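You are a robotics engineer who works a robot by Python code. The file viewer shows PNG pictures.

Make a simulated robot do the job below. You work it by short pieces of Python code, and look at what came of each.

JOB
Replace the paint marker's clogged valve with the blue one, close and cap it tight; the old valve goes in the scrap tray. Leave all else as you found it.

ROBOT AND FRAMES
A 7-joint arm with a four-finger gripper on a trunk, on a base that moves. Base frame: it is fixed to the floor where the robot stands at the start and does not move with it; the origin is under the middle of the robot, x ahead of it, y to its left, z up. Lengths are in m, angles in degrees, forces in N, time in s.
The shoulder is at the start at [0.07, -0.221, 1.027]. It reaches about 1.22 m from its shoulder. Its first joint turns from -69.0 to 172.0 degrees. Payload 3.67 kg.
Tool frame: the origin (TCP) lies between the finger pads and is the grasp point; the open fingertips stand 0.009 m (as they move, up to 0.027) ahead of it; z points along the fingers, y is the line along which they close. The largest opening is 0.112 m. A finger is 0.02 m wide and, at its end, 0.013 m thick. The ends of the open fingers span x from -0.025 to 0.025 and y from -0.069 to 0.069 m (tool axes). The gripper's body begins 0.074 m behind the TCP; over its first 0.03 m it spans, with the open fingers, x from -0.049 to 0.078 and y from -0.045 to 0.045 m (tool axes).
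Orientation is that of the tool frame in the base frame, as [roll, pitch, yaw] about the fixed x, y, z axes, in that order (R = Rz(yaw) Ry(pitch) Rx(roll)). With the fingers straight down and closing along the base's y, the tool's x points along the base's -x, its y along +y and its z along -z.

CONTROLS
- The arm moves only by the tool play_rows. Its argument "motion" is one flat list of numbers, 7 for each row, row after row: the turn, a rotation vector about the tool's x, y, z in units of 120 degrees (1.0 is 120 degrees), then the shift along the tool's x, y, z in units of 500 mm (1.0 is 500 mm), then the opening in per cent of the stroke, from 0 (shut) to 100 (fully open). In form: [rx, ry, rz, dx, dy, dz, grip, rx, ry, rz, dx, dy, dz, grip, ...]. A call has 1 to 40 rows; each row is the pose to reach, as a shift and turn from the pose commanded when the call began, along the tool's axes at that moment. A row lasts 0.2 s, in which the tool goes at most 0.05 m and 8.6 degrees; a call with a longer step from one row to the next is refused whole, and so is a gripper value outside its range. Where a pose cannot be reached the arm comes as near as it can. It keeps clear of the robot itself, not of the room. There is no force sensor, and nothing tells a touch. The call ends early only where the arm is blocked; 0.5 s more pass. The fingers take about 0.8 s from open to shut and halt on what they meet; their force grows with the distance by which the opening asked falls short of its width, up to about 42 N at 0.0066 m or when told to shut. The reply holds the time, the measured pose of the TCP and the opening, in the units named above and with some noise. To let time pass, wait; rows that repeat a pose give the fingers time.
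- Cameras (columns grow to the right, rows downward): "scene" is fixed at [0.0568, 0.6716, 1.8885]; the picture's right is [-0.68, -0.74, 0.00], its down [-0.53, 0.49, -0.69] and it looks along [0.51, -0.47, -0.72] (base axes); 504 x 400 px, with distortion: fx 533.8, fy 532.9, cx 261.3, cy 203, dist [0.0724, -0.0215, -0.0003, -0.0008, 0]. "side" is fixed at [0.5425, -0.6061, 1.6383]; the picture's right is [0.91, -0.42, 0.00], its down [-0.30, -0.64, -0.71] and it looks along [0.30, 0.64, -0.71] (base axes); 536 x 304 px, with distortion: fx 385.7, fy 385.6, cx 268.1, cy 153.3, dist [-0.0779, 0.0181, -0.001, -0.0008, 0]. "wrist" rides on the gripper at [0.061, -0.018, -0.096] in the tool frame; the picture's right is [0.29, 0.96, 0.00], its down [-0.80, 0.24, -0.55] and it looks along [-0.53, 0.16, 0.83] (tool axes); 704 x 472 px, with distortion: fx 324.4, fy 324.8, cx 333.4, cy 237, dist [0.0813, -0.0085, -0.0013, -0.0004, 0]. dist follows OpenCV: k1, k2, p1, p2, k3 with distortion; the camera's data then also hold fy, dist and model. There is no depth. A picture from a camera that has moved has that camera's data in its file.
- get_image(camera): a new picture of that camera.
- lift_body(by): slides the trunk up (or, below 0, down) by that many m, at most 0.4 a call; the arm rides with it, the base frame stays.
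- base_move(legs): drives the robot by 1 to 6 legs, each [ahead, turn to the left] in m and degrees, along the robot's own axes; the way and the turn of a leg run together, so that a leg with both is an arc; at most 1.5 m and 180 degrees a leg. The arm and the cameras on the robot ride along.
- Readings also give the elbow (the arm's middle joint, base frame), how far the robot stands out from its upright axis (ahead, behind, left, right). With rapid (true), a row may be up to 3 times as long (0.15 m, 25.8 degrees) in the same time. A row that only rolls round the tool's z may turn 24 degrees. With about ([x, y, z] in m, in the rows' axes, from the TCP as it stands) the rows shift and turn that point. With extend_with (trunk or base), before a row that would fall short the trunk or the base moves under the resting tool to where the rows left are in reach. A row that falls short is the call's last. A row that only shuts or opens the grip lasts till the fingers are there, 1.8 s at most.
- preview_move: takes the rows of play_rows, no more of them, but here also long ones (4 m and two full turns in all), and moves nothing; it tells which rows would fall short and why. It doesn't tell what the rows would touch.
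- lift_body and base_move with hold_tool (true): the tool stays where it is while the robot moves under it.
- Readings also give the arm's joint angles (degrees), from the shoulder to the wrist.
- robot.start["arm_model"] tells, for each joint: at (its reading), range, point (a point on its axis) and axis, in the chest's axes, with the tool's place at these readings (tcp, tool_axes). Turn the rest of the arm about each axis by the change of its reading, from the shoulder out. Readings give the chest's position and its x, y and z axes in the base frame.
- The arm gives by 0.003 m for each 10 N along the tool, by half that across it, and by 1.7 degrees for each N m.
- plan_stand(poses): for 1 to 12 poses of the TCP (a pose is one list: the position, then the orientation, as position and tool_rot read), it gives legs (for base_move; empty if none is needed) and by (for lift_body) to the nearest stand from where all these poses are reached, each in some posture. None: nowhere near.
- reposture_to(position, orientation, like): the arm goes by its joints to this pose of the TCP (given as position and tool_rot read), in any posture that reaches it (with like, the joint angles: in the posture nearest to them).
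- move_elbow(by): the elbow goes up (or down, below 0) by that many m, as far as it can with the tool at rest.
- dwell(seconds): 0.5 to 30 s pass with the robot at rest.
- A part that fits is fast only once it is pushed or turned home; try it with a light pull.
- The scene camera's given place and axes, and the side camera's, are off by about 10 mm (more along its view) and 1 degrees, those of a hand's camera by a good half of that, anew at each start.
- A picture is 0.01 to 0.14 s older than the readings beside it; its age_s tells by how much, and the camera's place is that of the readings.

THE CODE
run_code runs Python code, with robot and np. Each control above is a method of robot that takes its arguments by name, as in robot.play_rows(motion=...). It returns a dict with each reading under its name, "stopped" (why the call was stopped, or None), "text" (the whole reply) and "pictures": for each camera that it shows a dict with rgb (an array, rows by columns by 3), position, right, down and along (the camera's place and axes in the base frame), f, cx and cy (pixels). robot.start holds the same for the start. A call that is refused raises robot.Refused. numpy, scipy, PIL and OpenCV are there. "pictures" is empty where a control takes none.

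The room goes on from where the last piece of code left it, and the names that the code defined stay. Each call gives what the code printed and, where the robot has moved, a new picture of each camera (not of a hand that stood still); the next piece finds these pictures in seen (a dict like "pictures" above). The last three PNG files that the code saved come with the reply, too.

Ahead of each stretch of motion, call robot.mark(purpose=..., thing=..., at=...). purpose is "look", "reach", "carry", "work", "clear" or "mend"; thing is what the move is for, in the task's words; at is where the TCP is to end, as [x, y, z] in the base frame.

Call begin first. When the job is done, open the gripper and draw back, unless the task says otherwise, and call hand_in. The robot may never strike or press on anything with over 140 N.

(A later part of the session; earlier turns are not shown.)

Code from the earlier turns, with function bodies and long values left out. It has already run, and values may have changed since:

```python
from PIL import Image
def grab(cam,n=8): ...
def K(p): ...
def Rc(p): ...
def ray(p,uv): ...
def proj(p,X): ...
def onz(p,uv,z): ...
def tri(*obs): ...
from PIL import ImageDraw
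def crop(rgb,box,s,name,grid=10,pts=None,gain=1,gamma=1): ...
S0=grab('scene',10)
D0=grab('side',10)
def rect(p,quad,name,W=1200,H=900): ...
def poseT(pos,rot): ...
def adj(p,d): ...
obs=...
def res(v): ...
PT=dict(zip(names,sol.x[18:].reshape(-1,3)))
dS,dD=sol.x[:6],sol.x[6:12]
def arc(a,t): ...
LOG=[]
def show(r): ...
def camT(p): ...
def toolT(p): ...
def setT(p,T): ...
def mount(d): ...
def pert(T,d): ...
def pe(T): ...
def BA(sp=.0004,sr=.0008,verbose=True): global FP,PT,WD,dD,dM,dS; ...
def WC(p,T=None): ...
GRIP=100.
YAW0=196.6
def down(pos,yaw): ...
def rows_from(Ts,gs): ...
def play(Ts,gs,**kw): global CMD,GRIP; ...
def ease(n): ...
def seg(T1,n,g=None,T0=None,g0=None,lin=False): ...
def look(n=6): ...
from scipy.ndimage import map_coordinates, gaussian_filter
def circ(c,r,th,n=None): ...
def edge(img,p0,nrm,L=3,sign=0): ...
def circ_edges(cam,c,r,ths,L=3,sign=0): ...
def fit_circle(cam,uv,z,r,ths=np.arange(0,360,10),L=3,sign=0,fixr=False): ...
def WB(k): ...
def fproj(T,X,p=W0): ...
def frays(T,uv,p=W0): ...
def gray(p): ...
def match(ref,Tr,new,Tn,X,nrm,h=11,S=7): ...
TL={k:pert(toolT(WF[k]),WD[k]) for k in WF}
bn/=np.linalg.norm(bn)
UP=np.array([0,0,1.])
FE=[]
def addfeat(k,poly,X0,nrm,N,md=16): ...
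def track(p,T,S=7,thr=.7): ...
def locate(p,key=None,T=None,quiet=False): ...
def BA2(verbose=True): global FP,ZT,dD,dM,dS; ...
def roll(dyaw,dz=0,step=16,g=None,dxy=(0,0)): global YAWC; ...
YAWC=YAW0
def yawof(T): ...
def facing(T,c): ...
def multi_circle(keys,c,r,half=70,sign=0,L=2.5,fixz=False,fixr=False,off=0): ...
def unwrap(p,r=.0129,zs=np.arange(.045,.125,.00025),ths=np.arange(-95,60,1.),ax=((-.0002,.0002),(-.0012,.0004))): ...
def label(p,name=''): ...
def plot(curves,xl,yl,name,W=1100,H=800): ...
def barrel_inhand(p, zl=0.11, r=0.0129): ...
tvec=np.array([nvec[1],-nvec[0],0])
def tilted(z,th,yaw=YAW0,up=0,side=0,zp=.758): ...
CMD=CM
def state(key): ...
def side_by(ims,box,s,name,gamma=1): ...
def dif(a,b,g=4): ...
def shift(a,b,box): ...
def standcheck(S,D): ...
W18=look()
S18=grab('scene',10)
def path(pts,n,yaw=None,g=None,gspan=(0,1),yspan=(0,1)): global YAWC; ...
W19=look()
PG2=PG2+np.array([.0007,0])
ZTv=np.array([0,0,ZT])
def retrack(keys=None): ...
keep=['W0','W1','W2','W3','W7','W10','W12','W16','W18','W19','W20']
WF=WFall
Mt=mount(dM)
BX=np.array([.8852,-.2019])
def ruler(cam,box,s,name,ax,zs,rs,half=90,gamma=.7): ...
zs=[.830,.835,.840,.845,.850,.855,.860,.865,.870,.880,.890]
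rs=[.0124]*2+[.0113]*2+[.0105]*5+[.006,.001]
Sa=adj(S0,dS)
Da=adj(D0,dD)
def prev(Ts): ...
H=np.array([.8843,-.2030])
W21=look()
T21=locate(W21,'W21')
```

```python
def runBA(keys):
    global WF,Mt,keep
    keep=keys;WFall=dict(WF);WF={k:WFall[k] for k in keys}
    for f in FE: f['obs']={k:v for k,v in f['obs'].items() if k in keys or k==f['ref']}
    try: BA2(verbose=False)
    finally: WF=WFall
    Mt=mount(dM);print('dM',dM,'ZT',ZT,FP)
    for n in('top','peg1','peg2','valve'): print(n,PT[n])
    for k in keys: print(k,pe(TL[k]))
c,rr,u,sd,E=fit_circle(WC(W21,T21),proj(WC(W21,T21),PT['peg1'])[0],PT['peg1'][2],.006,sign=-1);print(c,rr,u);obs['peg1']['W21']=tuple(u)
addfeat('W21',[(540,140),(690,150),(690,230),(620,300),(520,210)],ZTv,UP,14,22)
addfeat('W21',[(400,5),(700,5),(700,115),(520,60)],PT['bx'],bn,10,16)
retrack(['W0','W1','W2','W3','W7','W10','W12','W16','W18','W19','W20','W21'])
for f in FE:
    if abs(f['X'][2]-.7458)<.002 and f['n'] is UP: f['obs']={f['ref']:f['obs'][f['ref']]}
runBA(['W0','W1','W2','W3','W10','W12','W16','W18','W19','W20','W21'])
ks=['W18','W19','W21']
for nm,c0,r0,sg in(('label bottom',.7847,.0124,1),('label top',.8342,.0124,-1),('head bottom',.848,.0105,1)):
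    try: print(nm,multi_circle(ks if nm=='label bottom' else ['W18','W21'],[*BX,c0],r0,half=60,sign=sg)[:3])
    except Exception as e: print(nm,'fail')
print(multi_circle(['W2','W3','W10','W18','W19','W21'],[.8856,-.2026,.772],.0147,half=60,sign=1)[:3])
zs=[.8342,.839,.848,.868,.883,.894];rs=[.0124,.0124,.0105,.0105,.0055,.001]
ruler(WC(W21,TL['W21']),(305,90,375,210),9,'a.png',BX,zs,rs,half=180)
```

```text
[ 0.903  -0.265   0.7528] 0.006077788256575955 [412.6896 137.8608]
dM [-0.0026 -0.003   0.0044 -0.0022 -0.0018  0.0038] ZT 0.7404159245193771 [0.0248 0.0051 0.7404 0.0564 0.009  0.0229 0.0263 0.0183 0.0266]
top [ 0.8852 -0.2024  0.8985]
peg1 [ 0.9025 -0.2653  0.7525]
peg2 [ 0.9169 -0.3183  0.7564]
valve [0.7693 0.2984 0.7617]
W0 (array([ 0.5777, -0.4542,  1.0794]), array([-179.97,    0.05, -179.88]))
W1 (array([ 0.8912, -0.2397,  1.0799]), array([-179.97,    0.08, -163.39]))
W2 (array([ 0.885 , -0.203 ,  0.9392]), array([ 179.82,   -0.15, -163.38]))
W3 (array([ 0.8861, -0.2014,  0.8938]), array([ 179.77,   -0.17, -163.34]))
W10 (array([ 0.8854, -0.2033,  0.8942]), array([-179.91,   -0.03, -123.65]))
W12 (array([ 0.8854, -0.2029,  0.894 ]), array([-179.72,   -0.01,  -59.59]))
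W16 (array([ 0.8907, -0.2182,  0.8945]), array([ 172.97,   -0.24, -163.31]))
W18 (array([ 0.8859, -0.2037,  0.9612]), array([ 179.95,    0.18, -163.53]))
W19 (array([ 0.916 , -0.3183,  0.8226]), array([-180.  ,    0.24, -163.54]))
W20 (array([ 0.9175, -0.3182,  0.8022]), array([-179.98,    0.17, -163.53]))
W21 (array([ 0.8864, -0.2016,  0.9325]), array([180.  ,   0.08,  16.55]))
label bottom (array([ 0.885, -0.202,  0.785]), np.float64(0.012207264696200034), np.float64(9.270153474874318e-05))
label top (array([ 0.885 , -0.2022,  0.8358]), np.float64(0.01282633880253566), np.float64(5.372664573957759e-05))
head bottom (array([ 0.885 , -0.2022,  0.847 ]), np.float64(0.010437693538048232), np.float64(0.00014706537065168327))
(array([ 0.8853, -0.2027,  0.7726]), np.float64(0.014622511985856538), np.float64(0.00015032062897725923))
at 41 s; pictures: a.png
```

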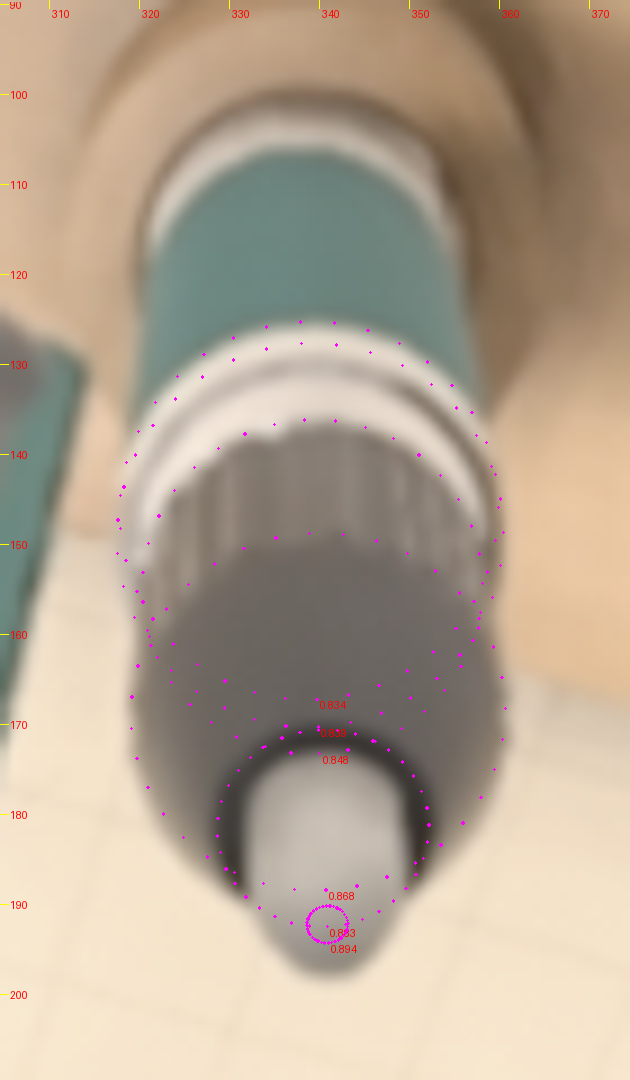

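```python
BX=np.array([.8850,-.2021])
H=H+np.array([-.0014,-.0005])
r=play(*seg(down([*H,.8775],YAWC),6,g=27))
W22=look();T22=locate(W22,'W22');print('axis in tool',(np.linalg.inv(T22)@[*BX,.858,1])[:3]*1000)
ruler(WC(W22,T22),(295,90,405,270),6,'a.png',BX,zs,rs,half=180)
```

```text
{'t': 42.8, 'stopped': None, 'position': [0.8834, -0.2021, 0.8767], 'tool_rot': [-179.8, 0.1, 16.7], 'opening': 0.0315, 'joint angles': [146.5, -11.3, -33.8, 121.9, 41.4, -42.1, 122.0]}
cam-derived (array([ 0.883 , -0.2032,  0.879 ]), array([179.98,   0.16,  16.67])) minus cmd (mm) [0.1457 0.2896 1.5398] rot [-0.0678  0.1462  0.0686]
located (array([ 0.8841, -0.2035,  0.8782]), array([-179.9 ,    0.23,   16.62])) n 67 med px 0.09 minus cmd mm [1.2465 0.0314 0.6754]
axis in tool [ 1.2909 -1.0317 20.1722]
at 43 s; pictures: scene, wrist, side, a.png
```

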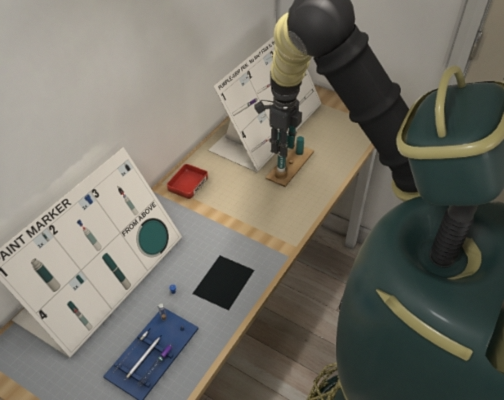

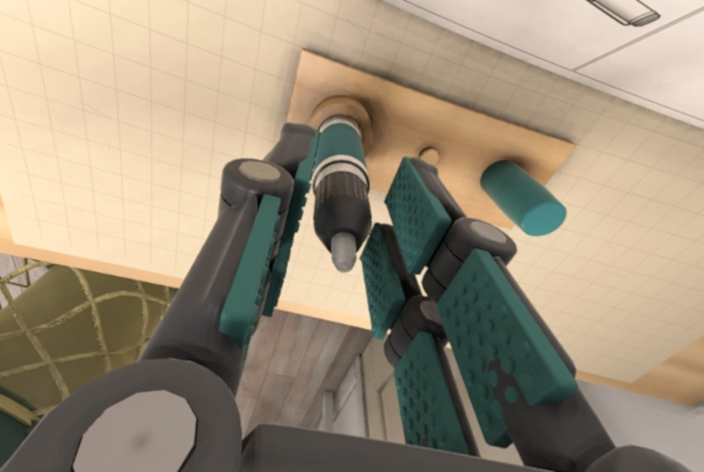

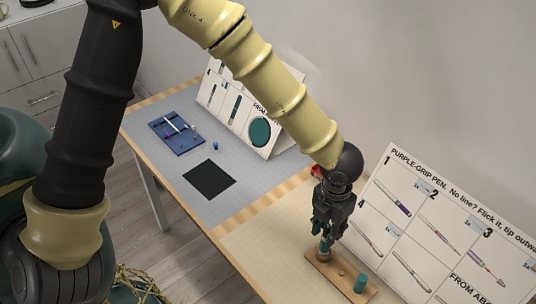

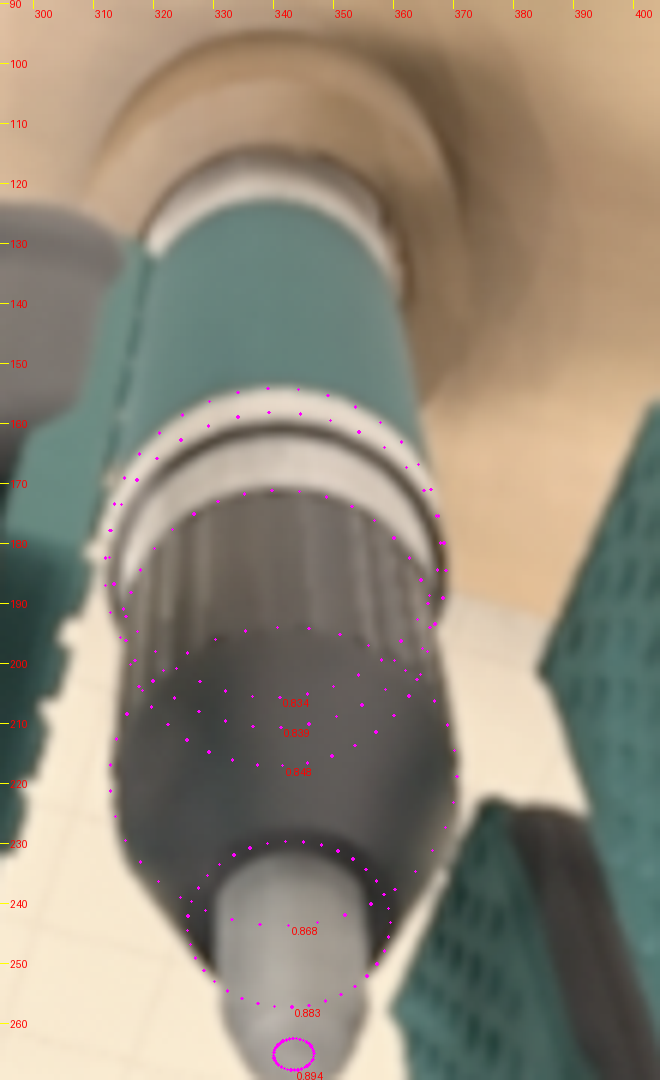

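```python
H=H+np.array([.0008,.0012])
T=down([*H,.8775],YAWC)
r=play([T,T],[21,0])
W23=look();T23=locate(W23,'W23');print('axis in tool',(np.linalg.inv(T23)@[*BX,.858,1])[:3]*1000)
ruler(WC(W23,T23),(295,90,405,280),6,'a.png',BX,zs,rs,half=180)
S23=grab('scene',10);crop(S23['rgb'],(268,135,298,180),20,'b.png')
```

```text
{'t': 43.4, 'stopped': None, 'position': [0.8824, -0.2008, 0.8774], 'tool_rot': [-179.9, 0.1, 16.6], 'opening': 0.0191, 'joint angles': [146.4, -11.5, -33.7, 121.8, 41.5, -42.1, 122.2]}
cam-derived (array([ 0.8839, -0.2016,  0.8783]), array([-179.99,    0.19,   16.74])) minus cmd (mm) [0.2279 0.6615 0.7601] rot [-0.0451  0.1829  0.1395]
located (array([ 0.8848, -0.2017,  0.8779]), array([-179.96,    0.21,   16.61])) n 73 med px 0.09 minus cmd mm [1.1067 0.5615 0.4105]
axis in tool [ 0.1546  0.4159 19.9097]
at 43 s; pictures: scene, wrist, side, a.png, b.png
```

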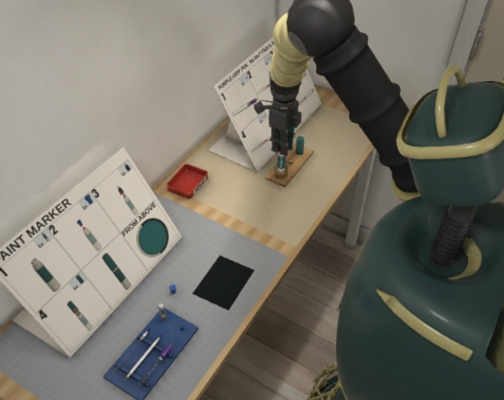

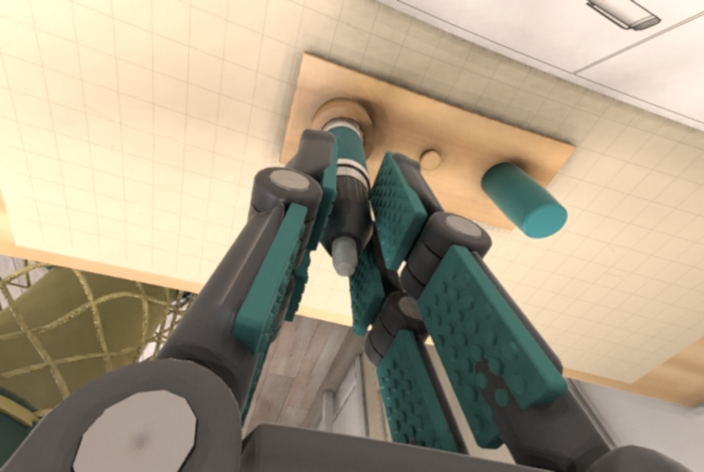

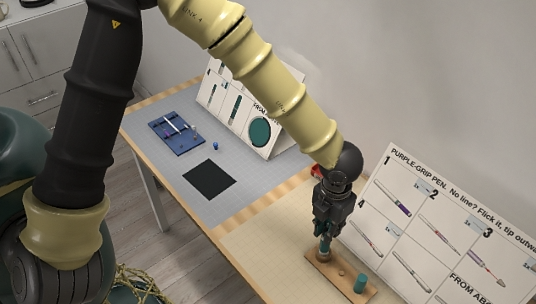

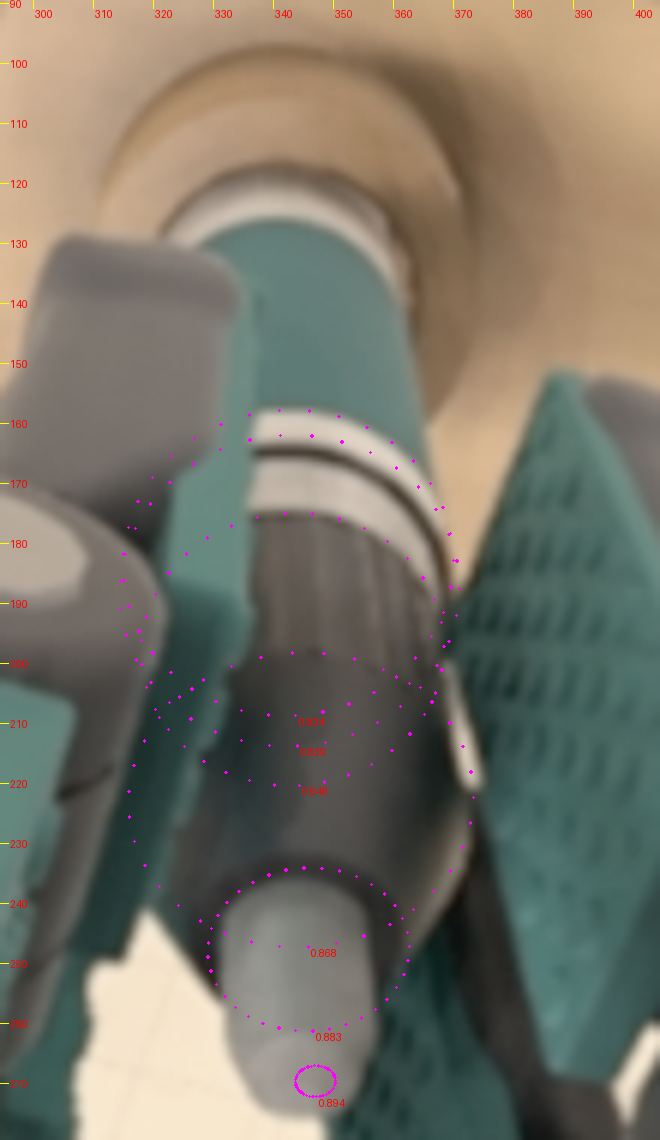

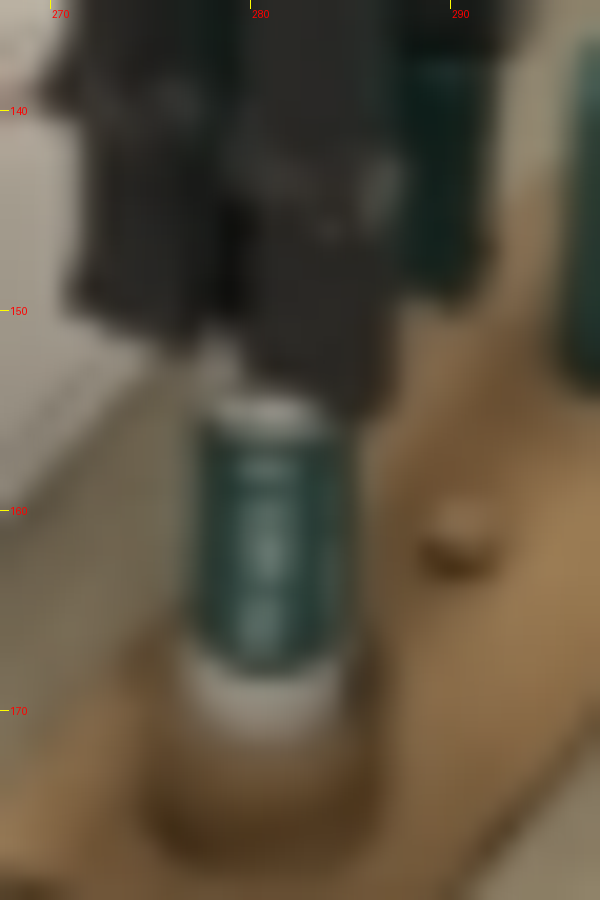

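```python
def chain(*fs):
    global CMD,GRIP
    CM,G=CMD,GRIP;Ts=[];gs=[]
    for f in fs:
        a,b=f();Ts+=a;gs+=b;CMD,GRIP=a[-1],b[-1]
    CMD,GRIP=CM,G;return Ts,gs
robot.mark(purpose="work",thing="paint marker's nib head, unscrewed",at=[*H,.878])
r=play(*chain(lambda:seg(down([*H,.8685],YAWC),3),lambda:roll(90,step=7.5)))
W24=look();T24=locate(W24,'W24')
ruler(WC(W24,T24),(295,90,405,280),6,'a.png',BX,zs,rs,half=180)
S24=grab('scene',10);side_by([S23['rgb'],S24['rgb']],(268,135,298,180),20,'b.png')
```

```text
{'t': 46.8, 'stopped': None, 'position': [0.8838, -0.2024, 0.8772], 'tool_rot': [-180.0, 0.2, 106.6], 'opening': 0.0191, 'joint angles': [154.8, 5.3, -21.0, 121.7, 7.6, -33.2, 62.6]}
cam-derived (array([ 0.8852, -0.2033,  0.8781]), array([-179.97,    0.15,  106.5 ])) minus cmd (mm) [ 1.4671 -0.9739  9.6175] rot [-0.1558 -0.0167 -0.1008]
located (array([ 0.8857, -0.2021,  0.8779]), array([-179.98,    0.09,  106.41])) n 48 med px 0.22 minus cmd mm [1.9805 0.1878 9.4392]
at 47 s; pictures: scene, wrist, side, a.png, b.png
```

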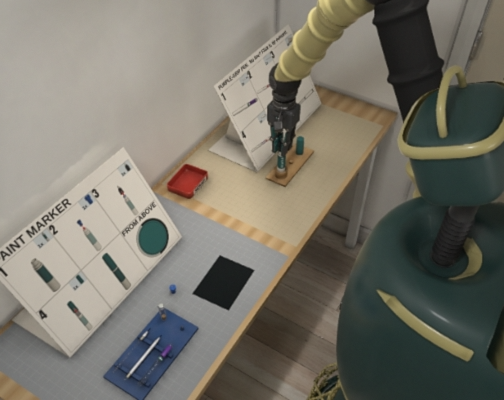

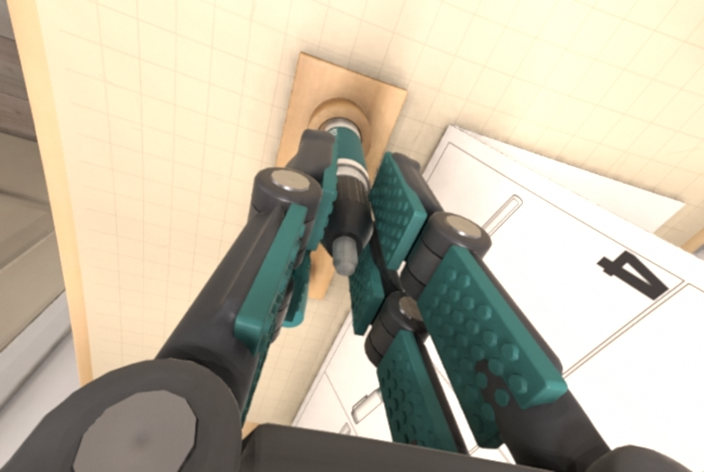

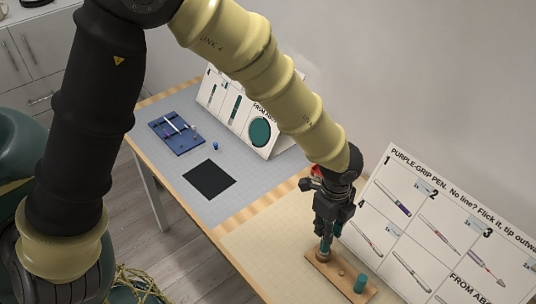

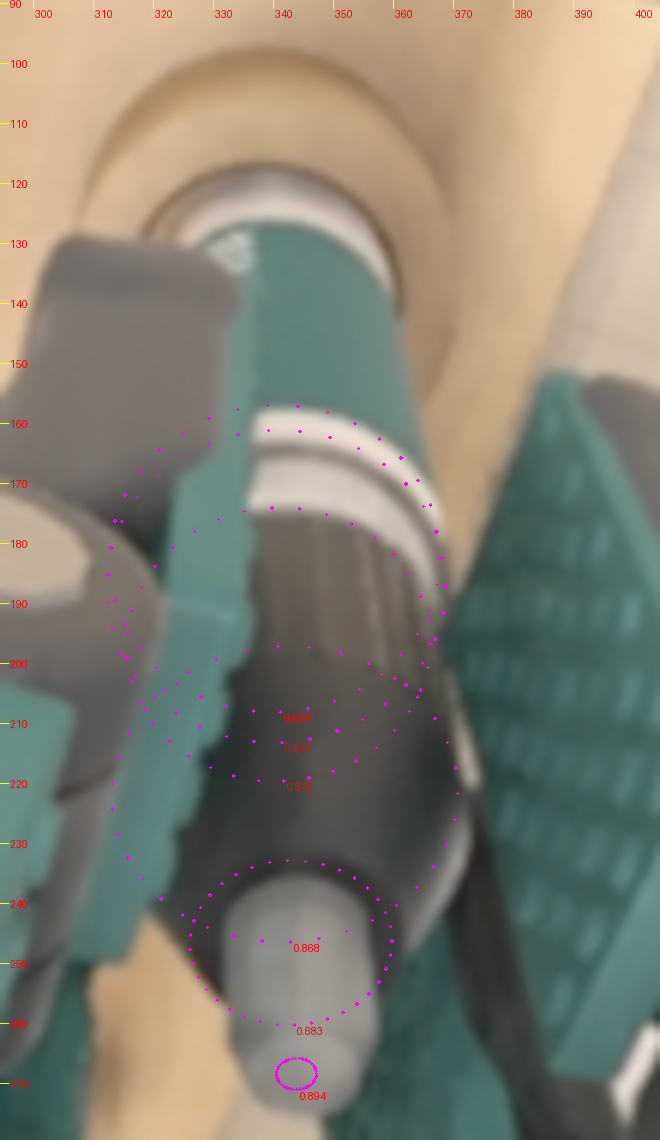

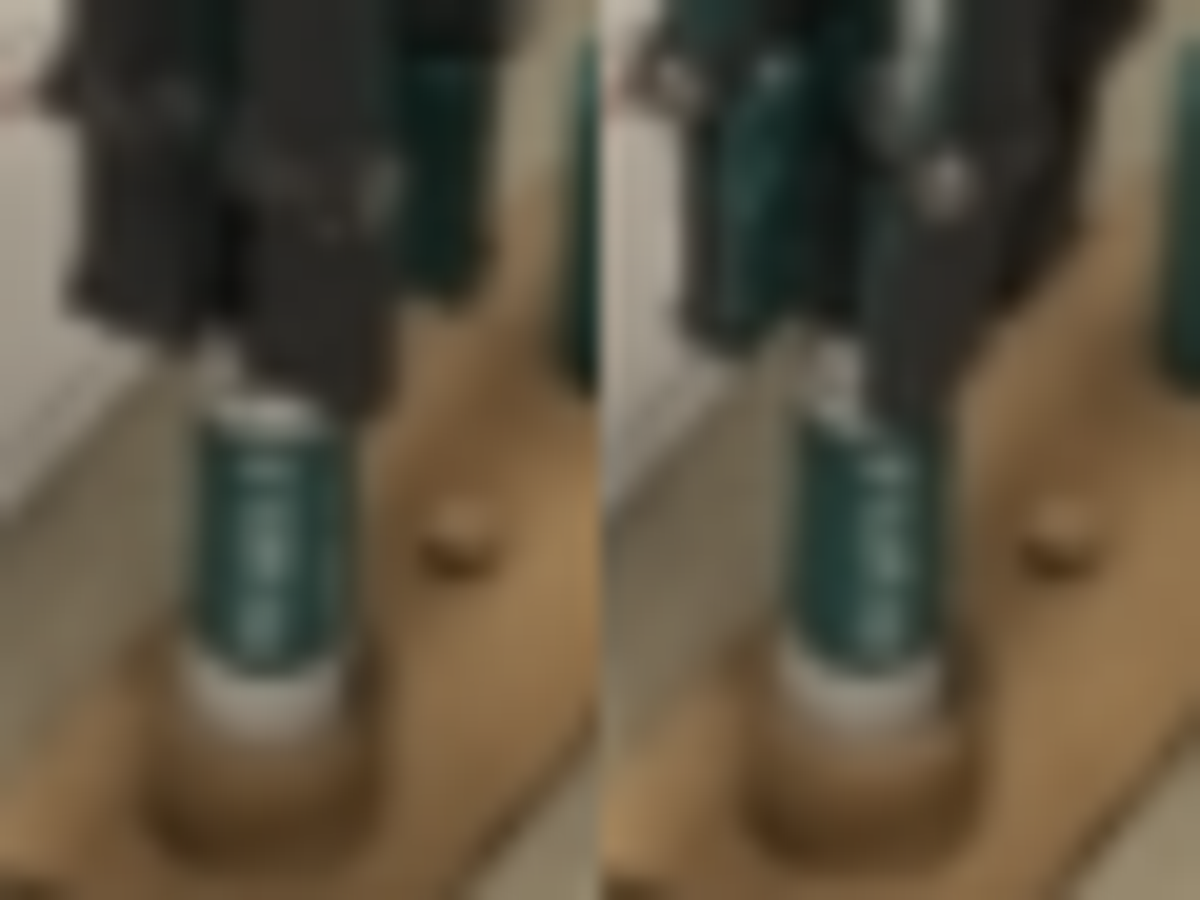

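```python
W24b=grab('wrist',25)
def unw(p,r,zs,ths,c=(0,0)):
    Z,TH=np.meshgrid(zs,np.radians(ths),indexing='ij')
    X=np.c_[(c[0]+r*np.cos(TH)).ravel(),(c[1]+r*np.sin(TH)).ravel(),Z.ravel()]
    u=fproj(Mt,X);return np.stack([map_coordinates(p['rgb'][...,k].astype(float),[u[:,1],u[:,0]],order=3).reshape(Z.shape) for k in range(3)],2)
zz=np.arange(.004,.05,.0001);tt=np.arange(-45,55,.25)
ims=[]
for p,c in((W22,(.0013,-.001)),(W23,(0,0)),(W24b,(0,0))):
    U=unw(p,.0105,zz,tt,c).mean(2);m=U[80:240,60:300].mean();ims.append(np.clip((U/m-1)*400+128,0,255))
Image.fromarray(np.hstack(ims).astype(np.uint8)).save('a.png')
side_by([W23['rgb'],W24b['rgb']],(325,150,380,280),9,'b.png',gamma=.6)
cv=[]
for n,p in(('23',W23),('24',W24b)):
    U=unw(p,.0105,zz,np.arange(-20,5,1.))[...,0].mean(1);cv.append((n,zz*1000,U))
plot(cv,(20,50),(0,255),'c.png')
```

```text
at 47 s; pictures: a.png, b.png, c.png
```

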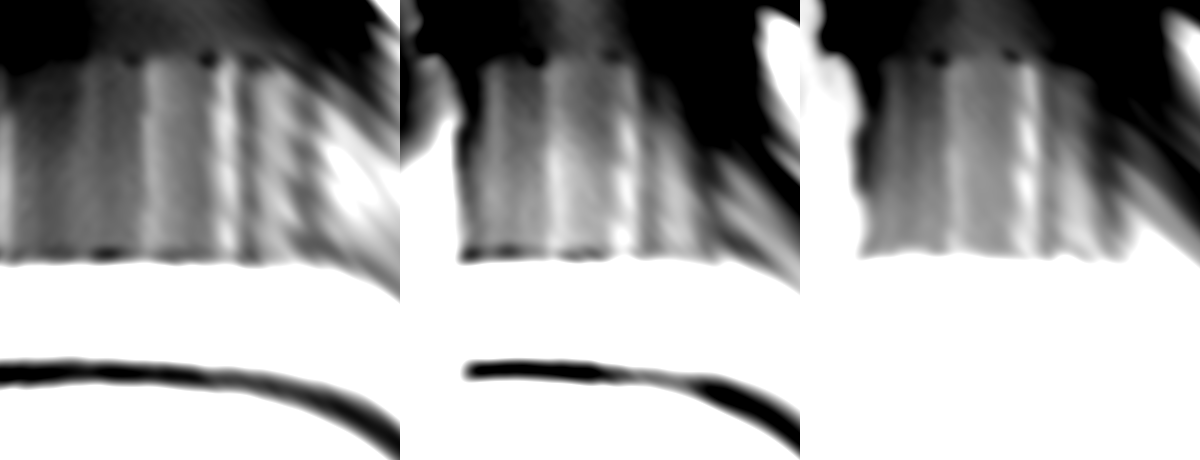

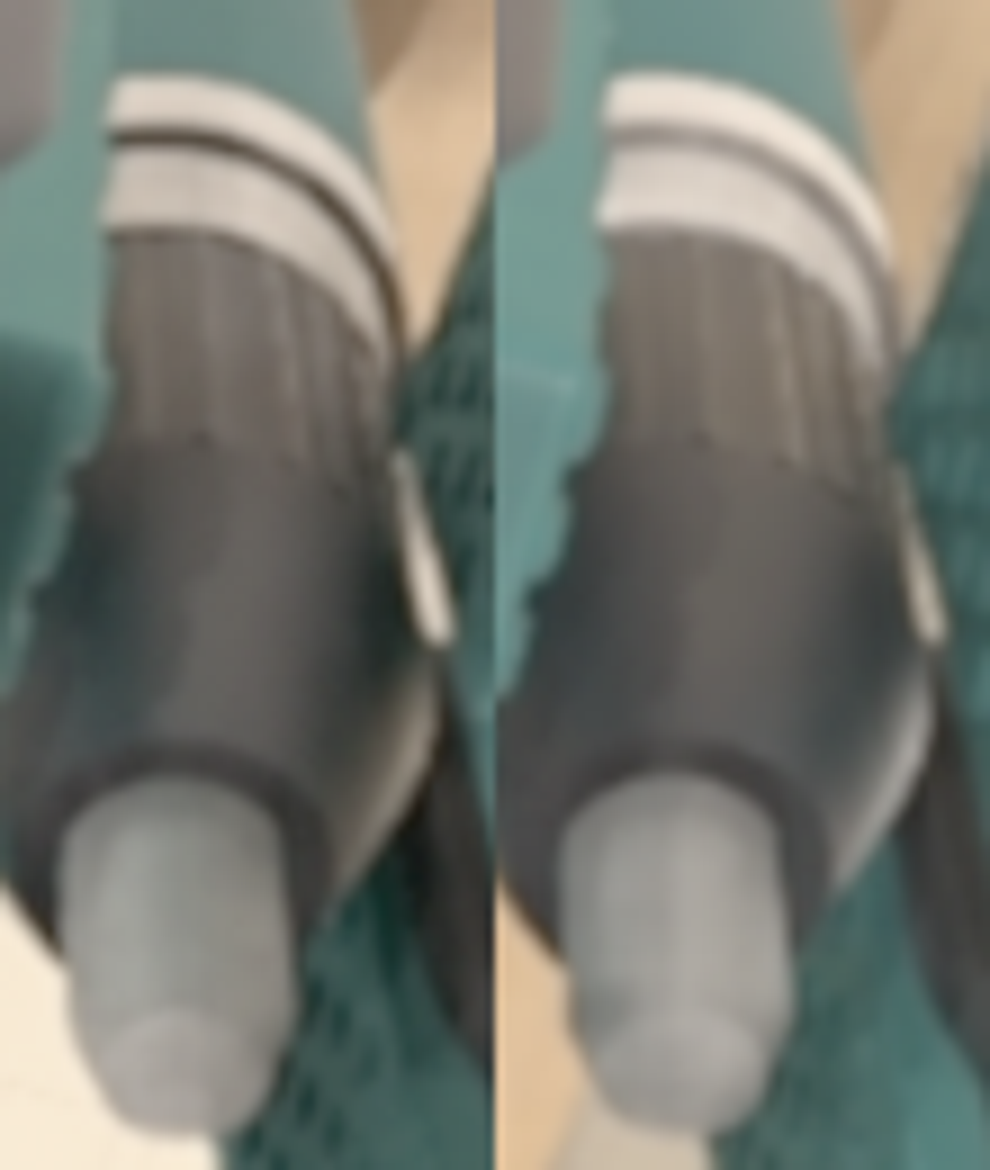

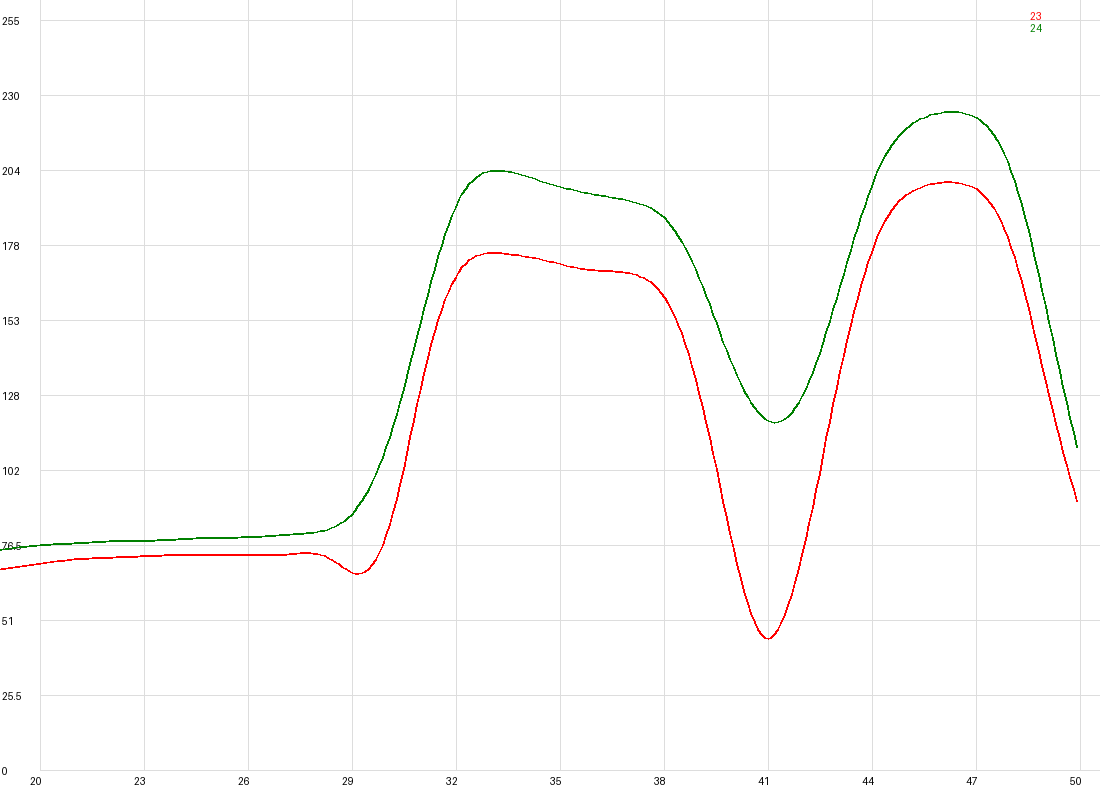

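```python
def gap(p,name=''):
    U=unw(p,.0105,zz,np.arange(-20,5,1.))[...,0].mean(1);g=np.gradient(U)
    def pk(lo,hi,s):
        m=(zz>lo)&(zz<hi);w=np.maximum(s*g[m],0);w=np.maximum(w-.5*w.max(),0);return round(1000*(w@zz[m])/max(w.sum(),1e-9),2)
    z2=np.arange(.04,.062,.0001);U2=unw(p,.0105,z2,np.arange(-20,5,1.))[...,0].mean(1);g2=-np.gradient(U2);m=z2>.045;w=np.maximum(g2[m]-.5*g2[m].max(),0)
    print(name,'head edge',pk(.026,.036,1),'label top',round(1000*w@z2[m]/w.sum(),2))
def textpos(S):
    a=S['rgb'][158:167,277:286,0].astype(float).mean(0);return np.round(a).astype(int)
r=play(*roll(120,step=7.5))
W25=look(10);T25=locate(W25,'W25')
for n,p in(('23',W23),('24',W24b),('25',W25)): gap(p,n)
side_by([W23['rgb'],W24b['rgb'],W25['rgb']],(320,110,380,280),7,'a.png',gamma=.7)
S25=grab('scene',10);side_by([S23['rgb'],S24['rgb'],S25['rgb']],(268,135,298,180),16,'b.png')
```

```text
{'t': 50.3, 'stopped': None, 'position': [0.8848, -0.2003, 0.8773], 'tool_rot': [-179.5, 0.0, -133.4], 'opening': 0.0191, 'joint angles': [161.0, 29.6, -6.3, 121.9, -41.4, -41.2, -13.5]}
cam-derived (array([ 0.8854, -0.201 ,  0.8783]), array([-179.45,   -0.11, -133.36])) minus cmd (mm) [1.7097 1.3165 9.7733] rot [-0.4588 -0.3264  0.0386]
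located (array([ 0.8851, -0.2008,  0.8786]), array([-179.52,   -0.16, -133.47])) n 75 med px 0.07 minus cmd mm [ 1.362   1.5031 10.101 ]
23 head edge 30.79 label top 48.99
24 head edge 30.87 label top 49.22
25 head edge 31.58 label top 50.14
at 50 s; pictures: scene, wrist, side, a.png, b.png
```

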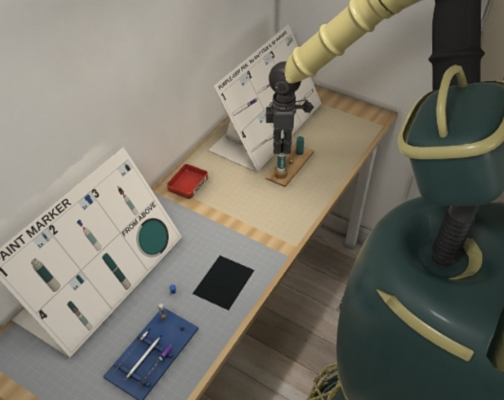

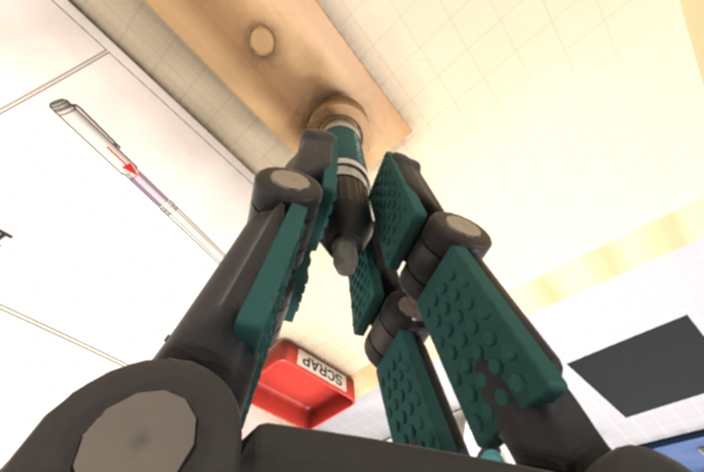

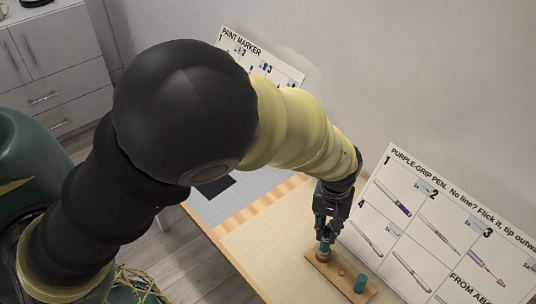

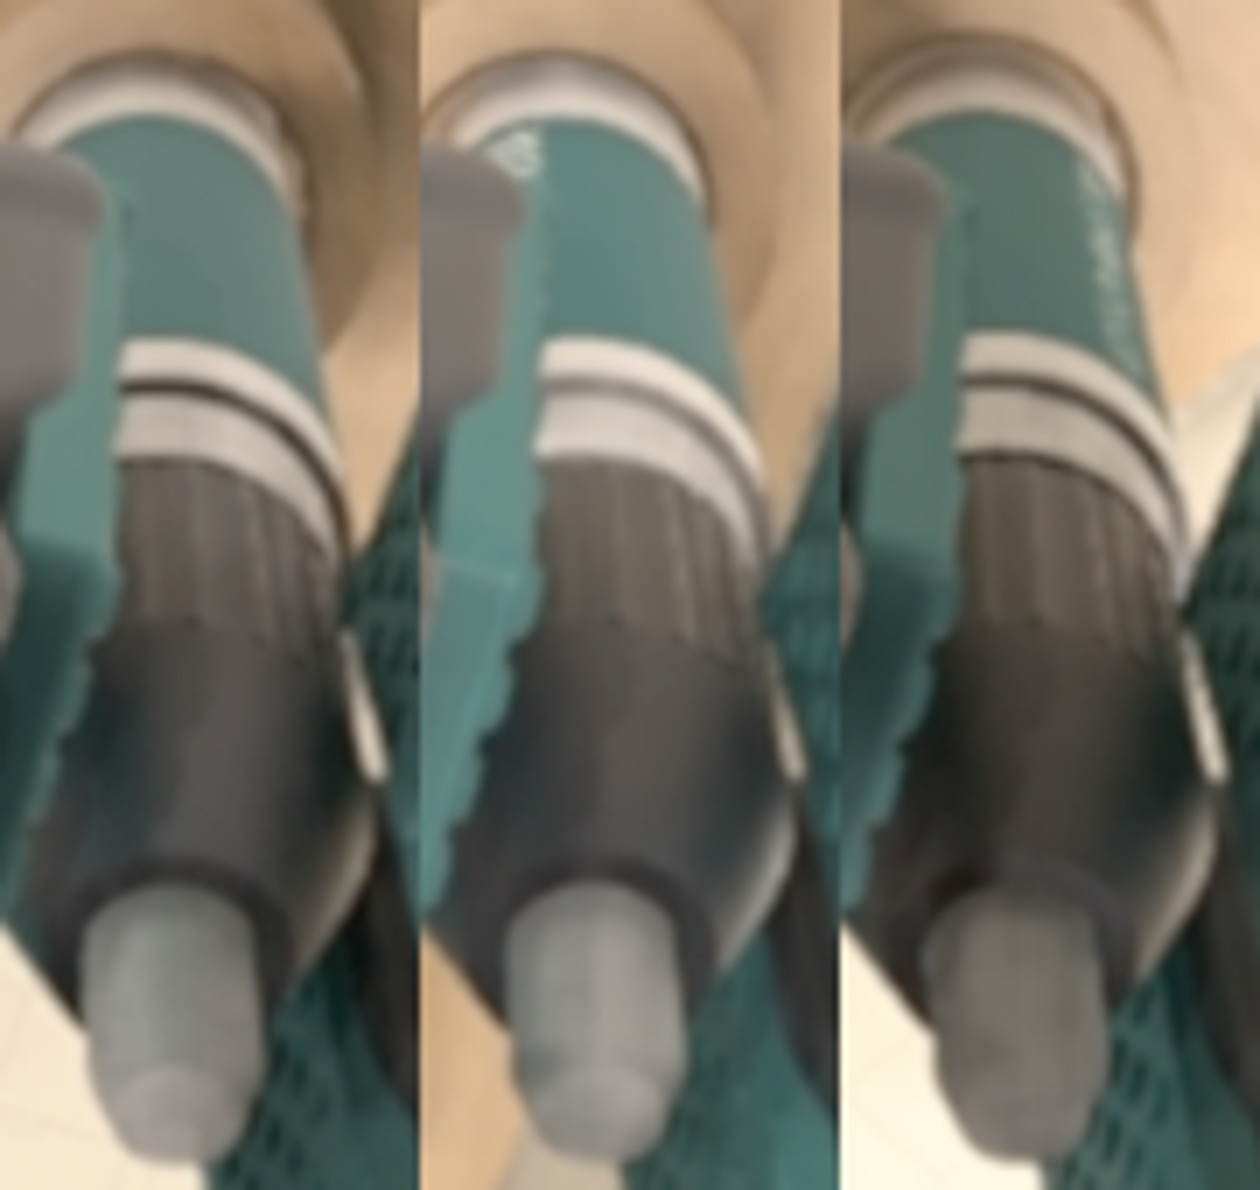

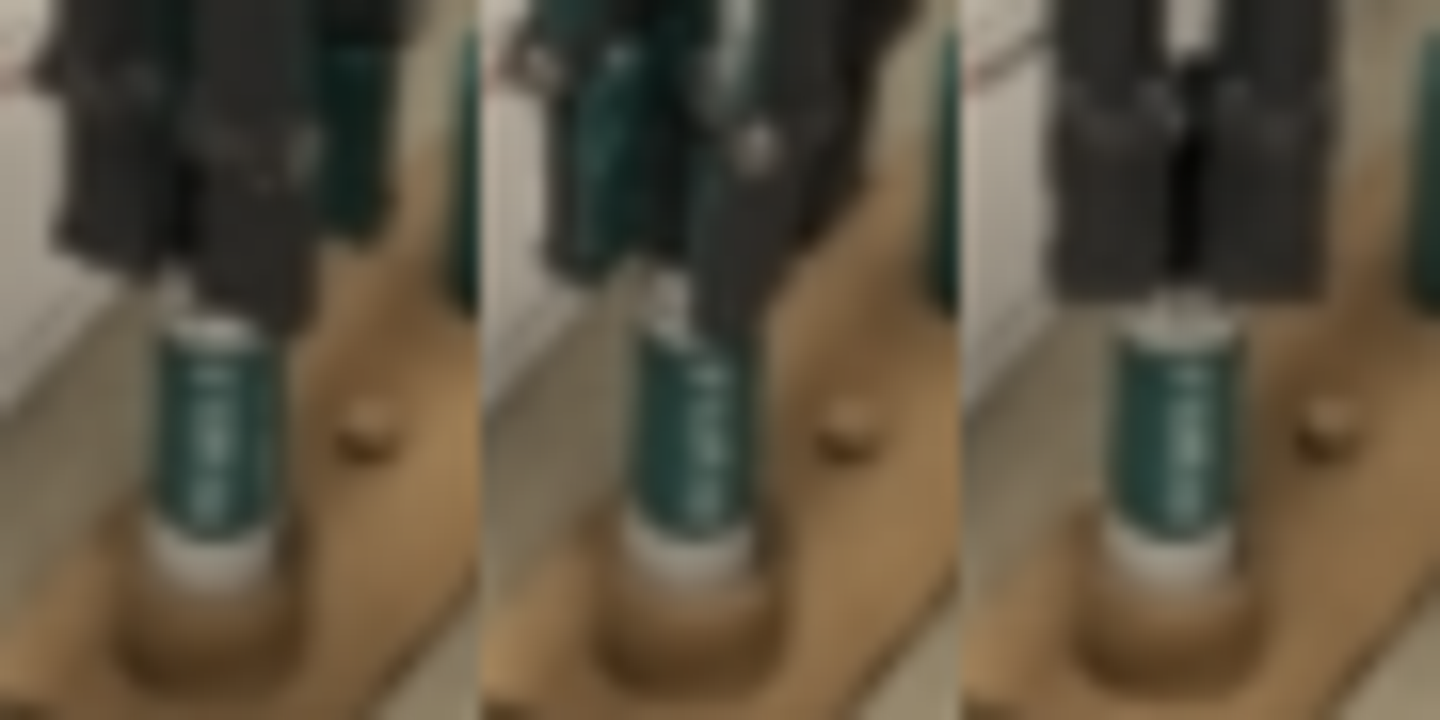

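```python
r=play(*chain(lambda:roll(16,dz=.005,step=8),lambda:roll(134,dz=.001,step=8.4)))
W26=look(10);T26=locate(W26,'W26')
gap(W26,'26')
side_by([W23['rgb'],W25['rgb'],W26['rgb']],(320,110,380,280),7,'a.png',gamma=.7)
S26=grab('scene',10);side_by([S24['rgb'],S25['rgb'],S26['rgb']],(268,135,298,180),16,'b.png')
```

```text
{'t': 54.2, 'stopped': None, 'position': [0.8836, -0.2009, 0.8783], 'tool_rot': [179.7, -0.2, 16.7], 'opening': 0.0191, 'joint angles': [159.2, 56.8, 12.9, 122.0, -68.2, -65.4, -142.9]}
cam-derived (array([ 0.8839, -0.2021,  0.8791]), array([179.67,  -0.35,  16.74])) minus cmd (mm) [0.1514 0.1836 4.5972] rot [-0.2116 -0.4283  0.1397]
located (array([ 0.8846, -0.2018,  0.8795]), array([179.75,  -0.28,  16.67])) n 75 med px 0.09 minus cmd mm [0.94   0.5    5.0283]
26 head edge 32.32 label top 51.04
at 54 s; pictures: scene, wrist, side, a.png, b.png
```

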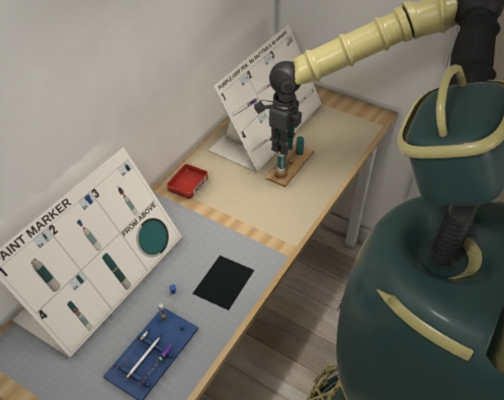

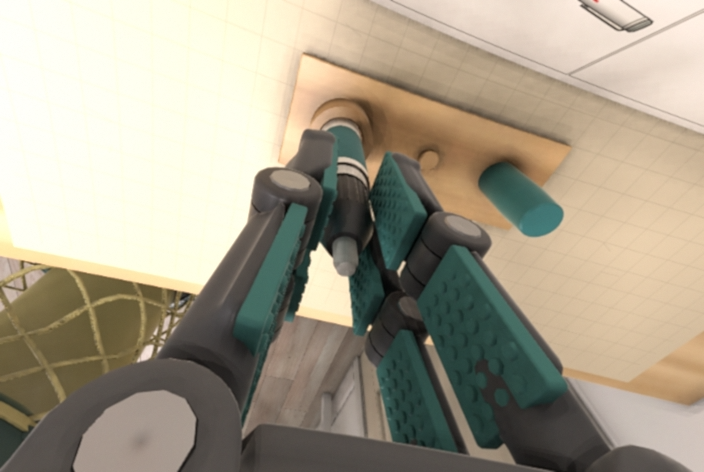

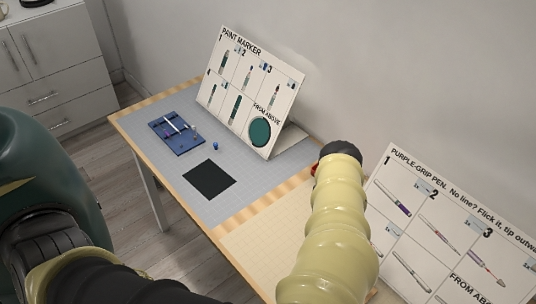

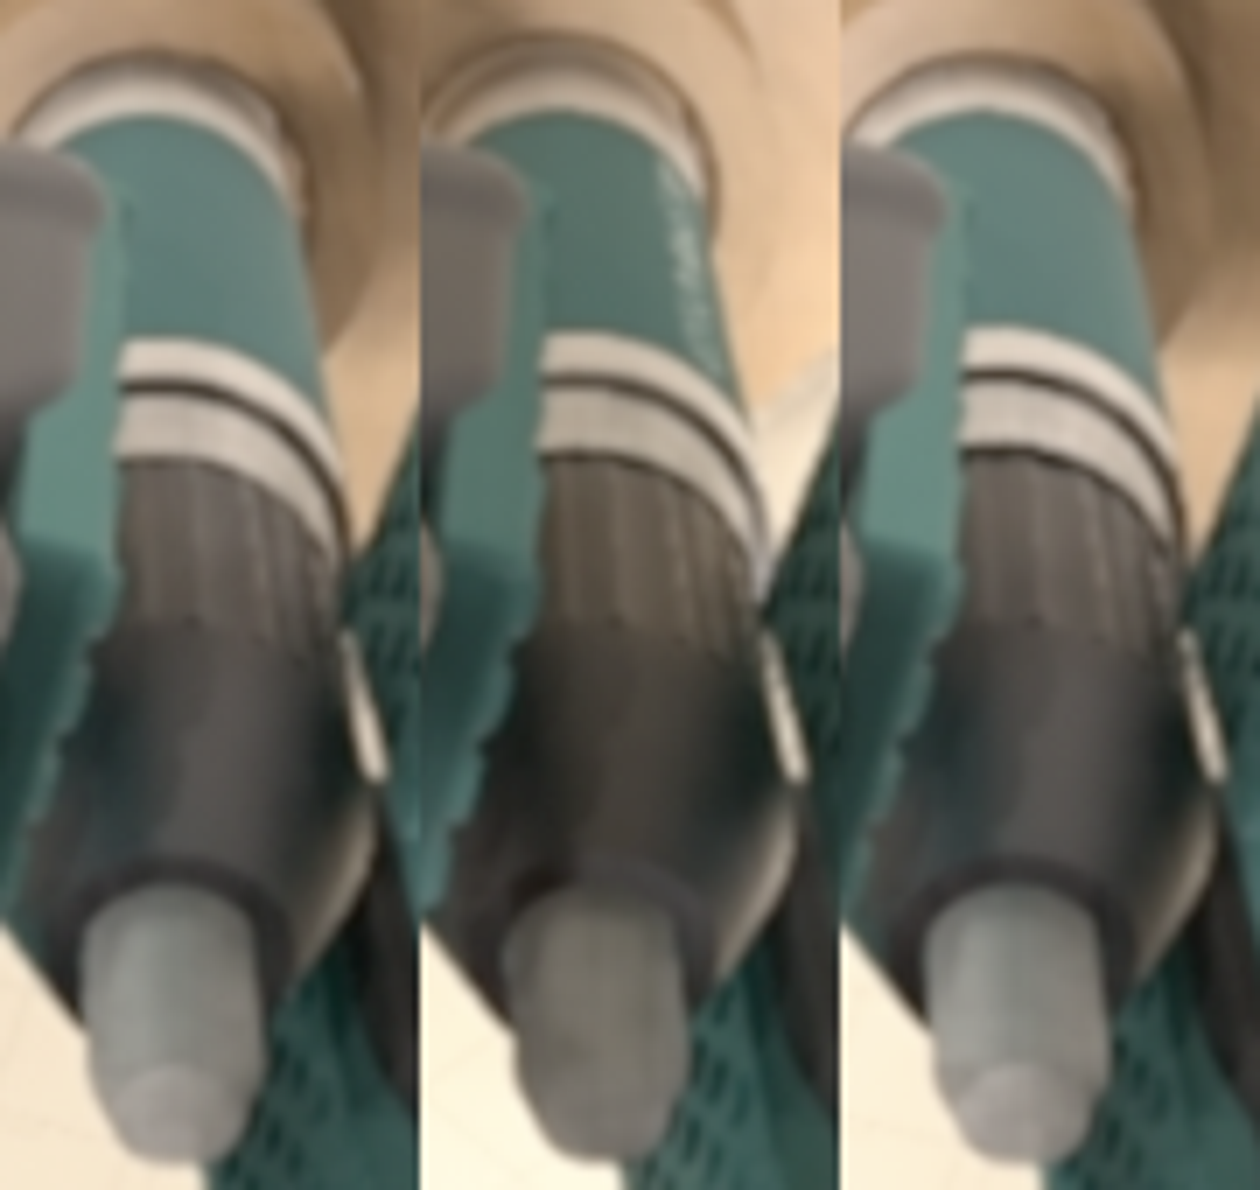

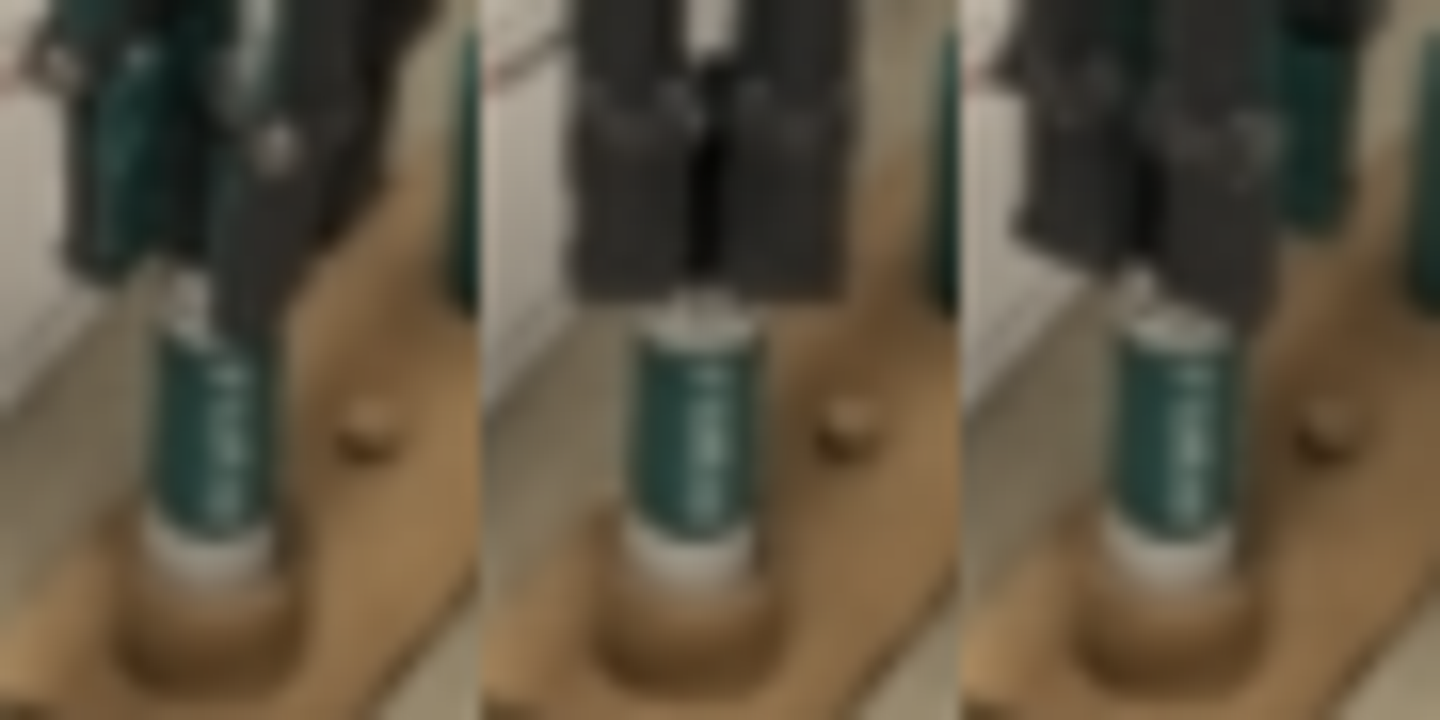

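```python
print(LOG[-1]['elbow'],LOG[-1]['stands out'])
Sa=adj(S0,dS)
for uv in[(402,255),(440,275),(470,290)]: p=onz(Sa,uv,0.0);print('wall foot',p,p@tvec)
print('elbow t',np.array(LOG[-1]['elbow'])@tvec)
r=play(*seg(down([*H,.884],YAWC),4))
W27=look(10);T27=locate(W27,'W27')
gap(W27,'27')
side_by([W23['rgb'],W26['rgb'],W27['rgb']],(320,110,380,280),7,'a.png',gamma=.7)
```

```text
[0.5907, -0.5364, 1.2875] [0.668, 0.28, 0.3, 0.752]
wall foot [ 0.6828 -0.798   0.    ] 0.9597930372073137
wall foot [ 0.5075 -0.8286  0.    ] 0.9390042826583678
wall foot [ 0.3796 -0.8547 -0.    ] 0.9274781129101333
elbow t 0.6828003475692154
{'t': 55.8, 'stopped': None, 'position': [0.8832, -0.201, 0.8843], 'tool_rot': [179.9, 0.1, 16.8], 'opening': 0.0191, 'joint angles': [159.4, 57.1, 13.5, 121.8, -67.7, -66.4, -143.2]}
cam-derived (array([ 0.8843, -0.2026,  0.8846]), array([179.85,   0.21,  16.81])) minus cmd (mm) [ 0.6102 -0.2806  0.6408] rot [-0.2095  0.1608  0.2123]
located (array([ 0.885 , -0.2017,  0.8847]), array([179.91,   0.1 ,  16.73])) n 78 med px 0.09 minus cmd mm [1.3023 0.6454 0.6747]
27 head edge 32.39 label top 51.03
at 56 s; pictures: scene, wrist, side, a.png
```

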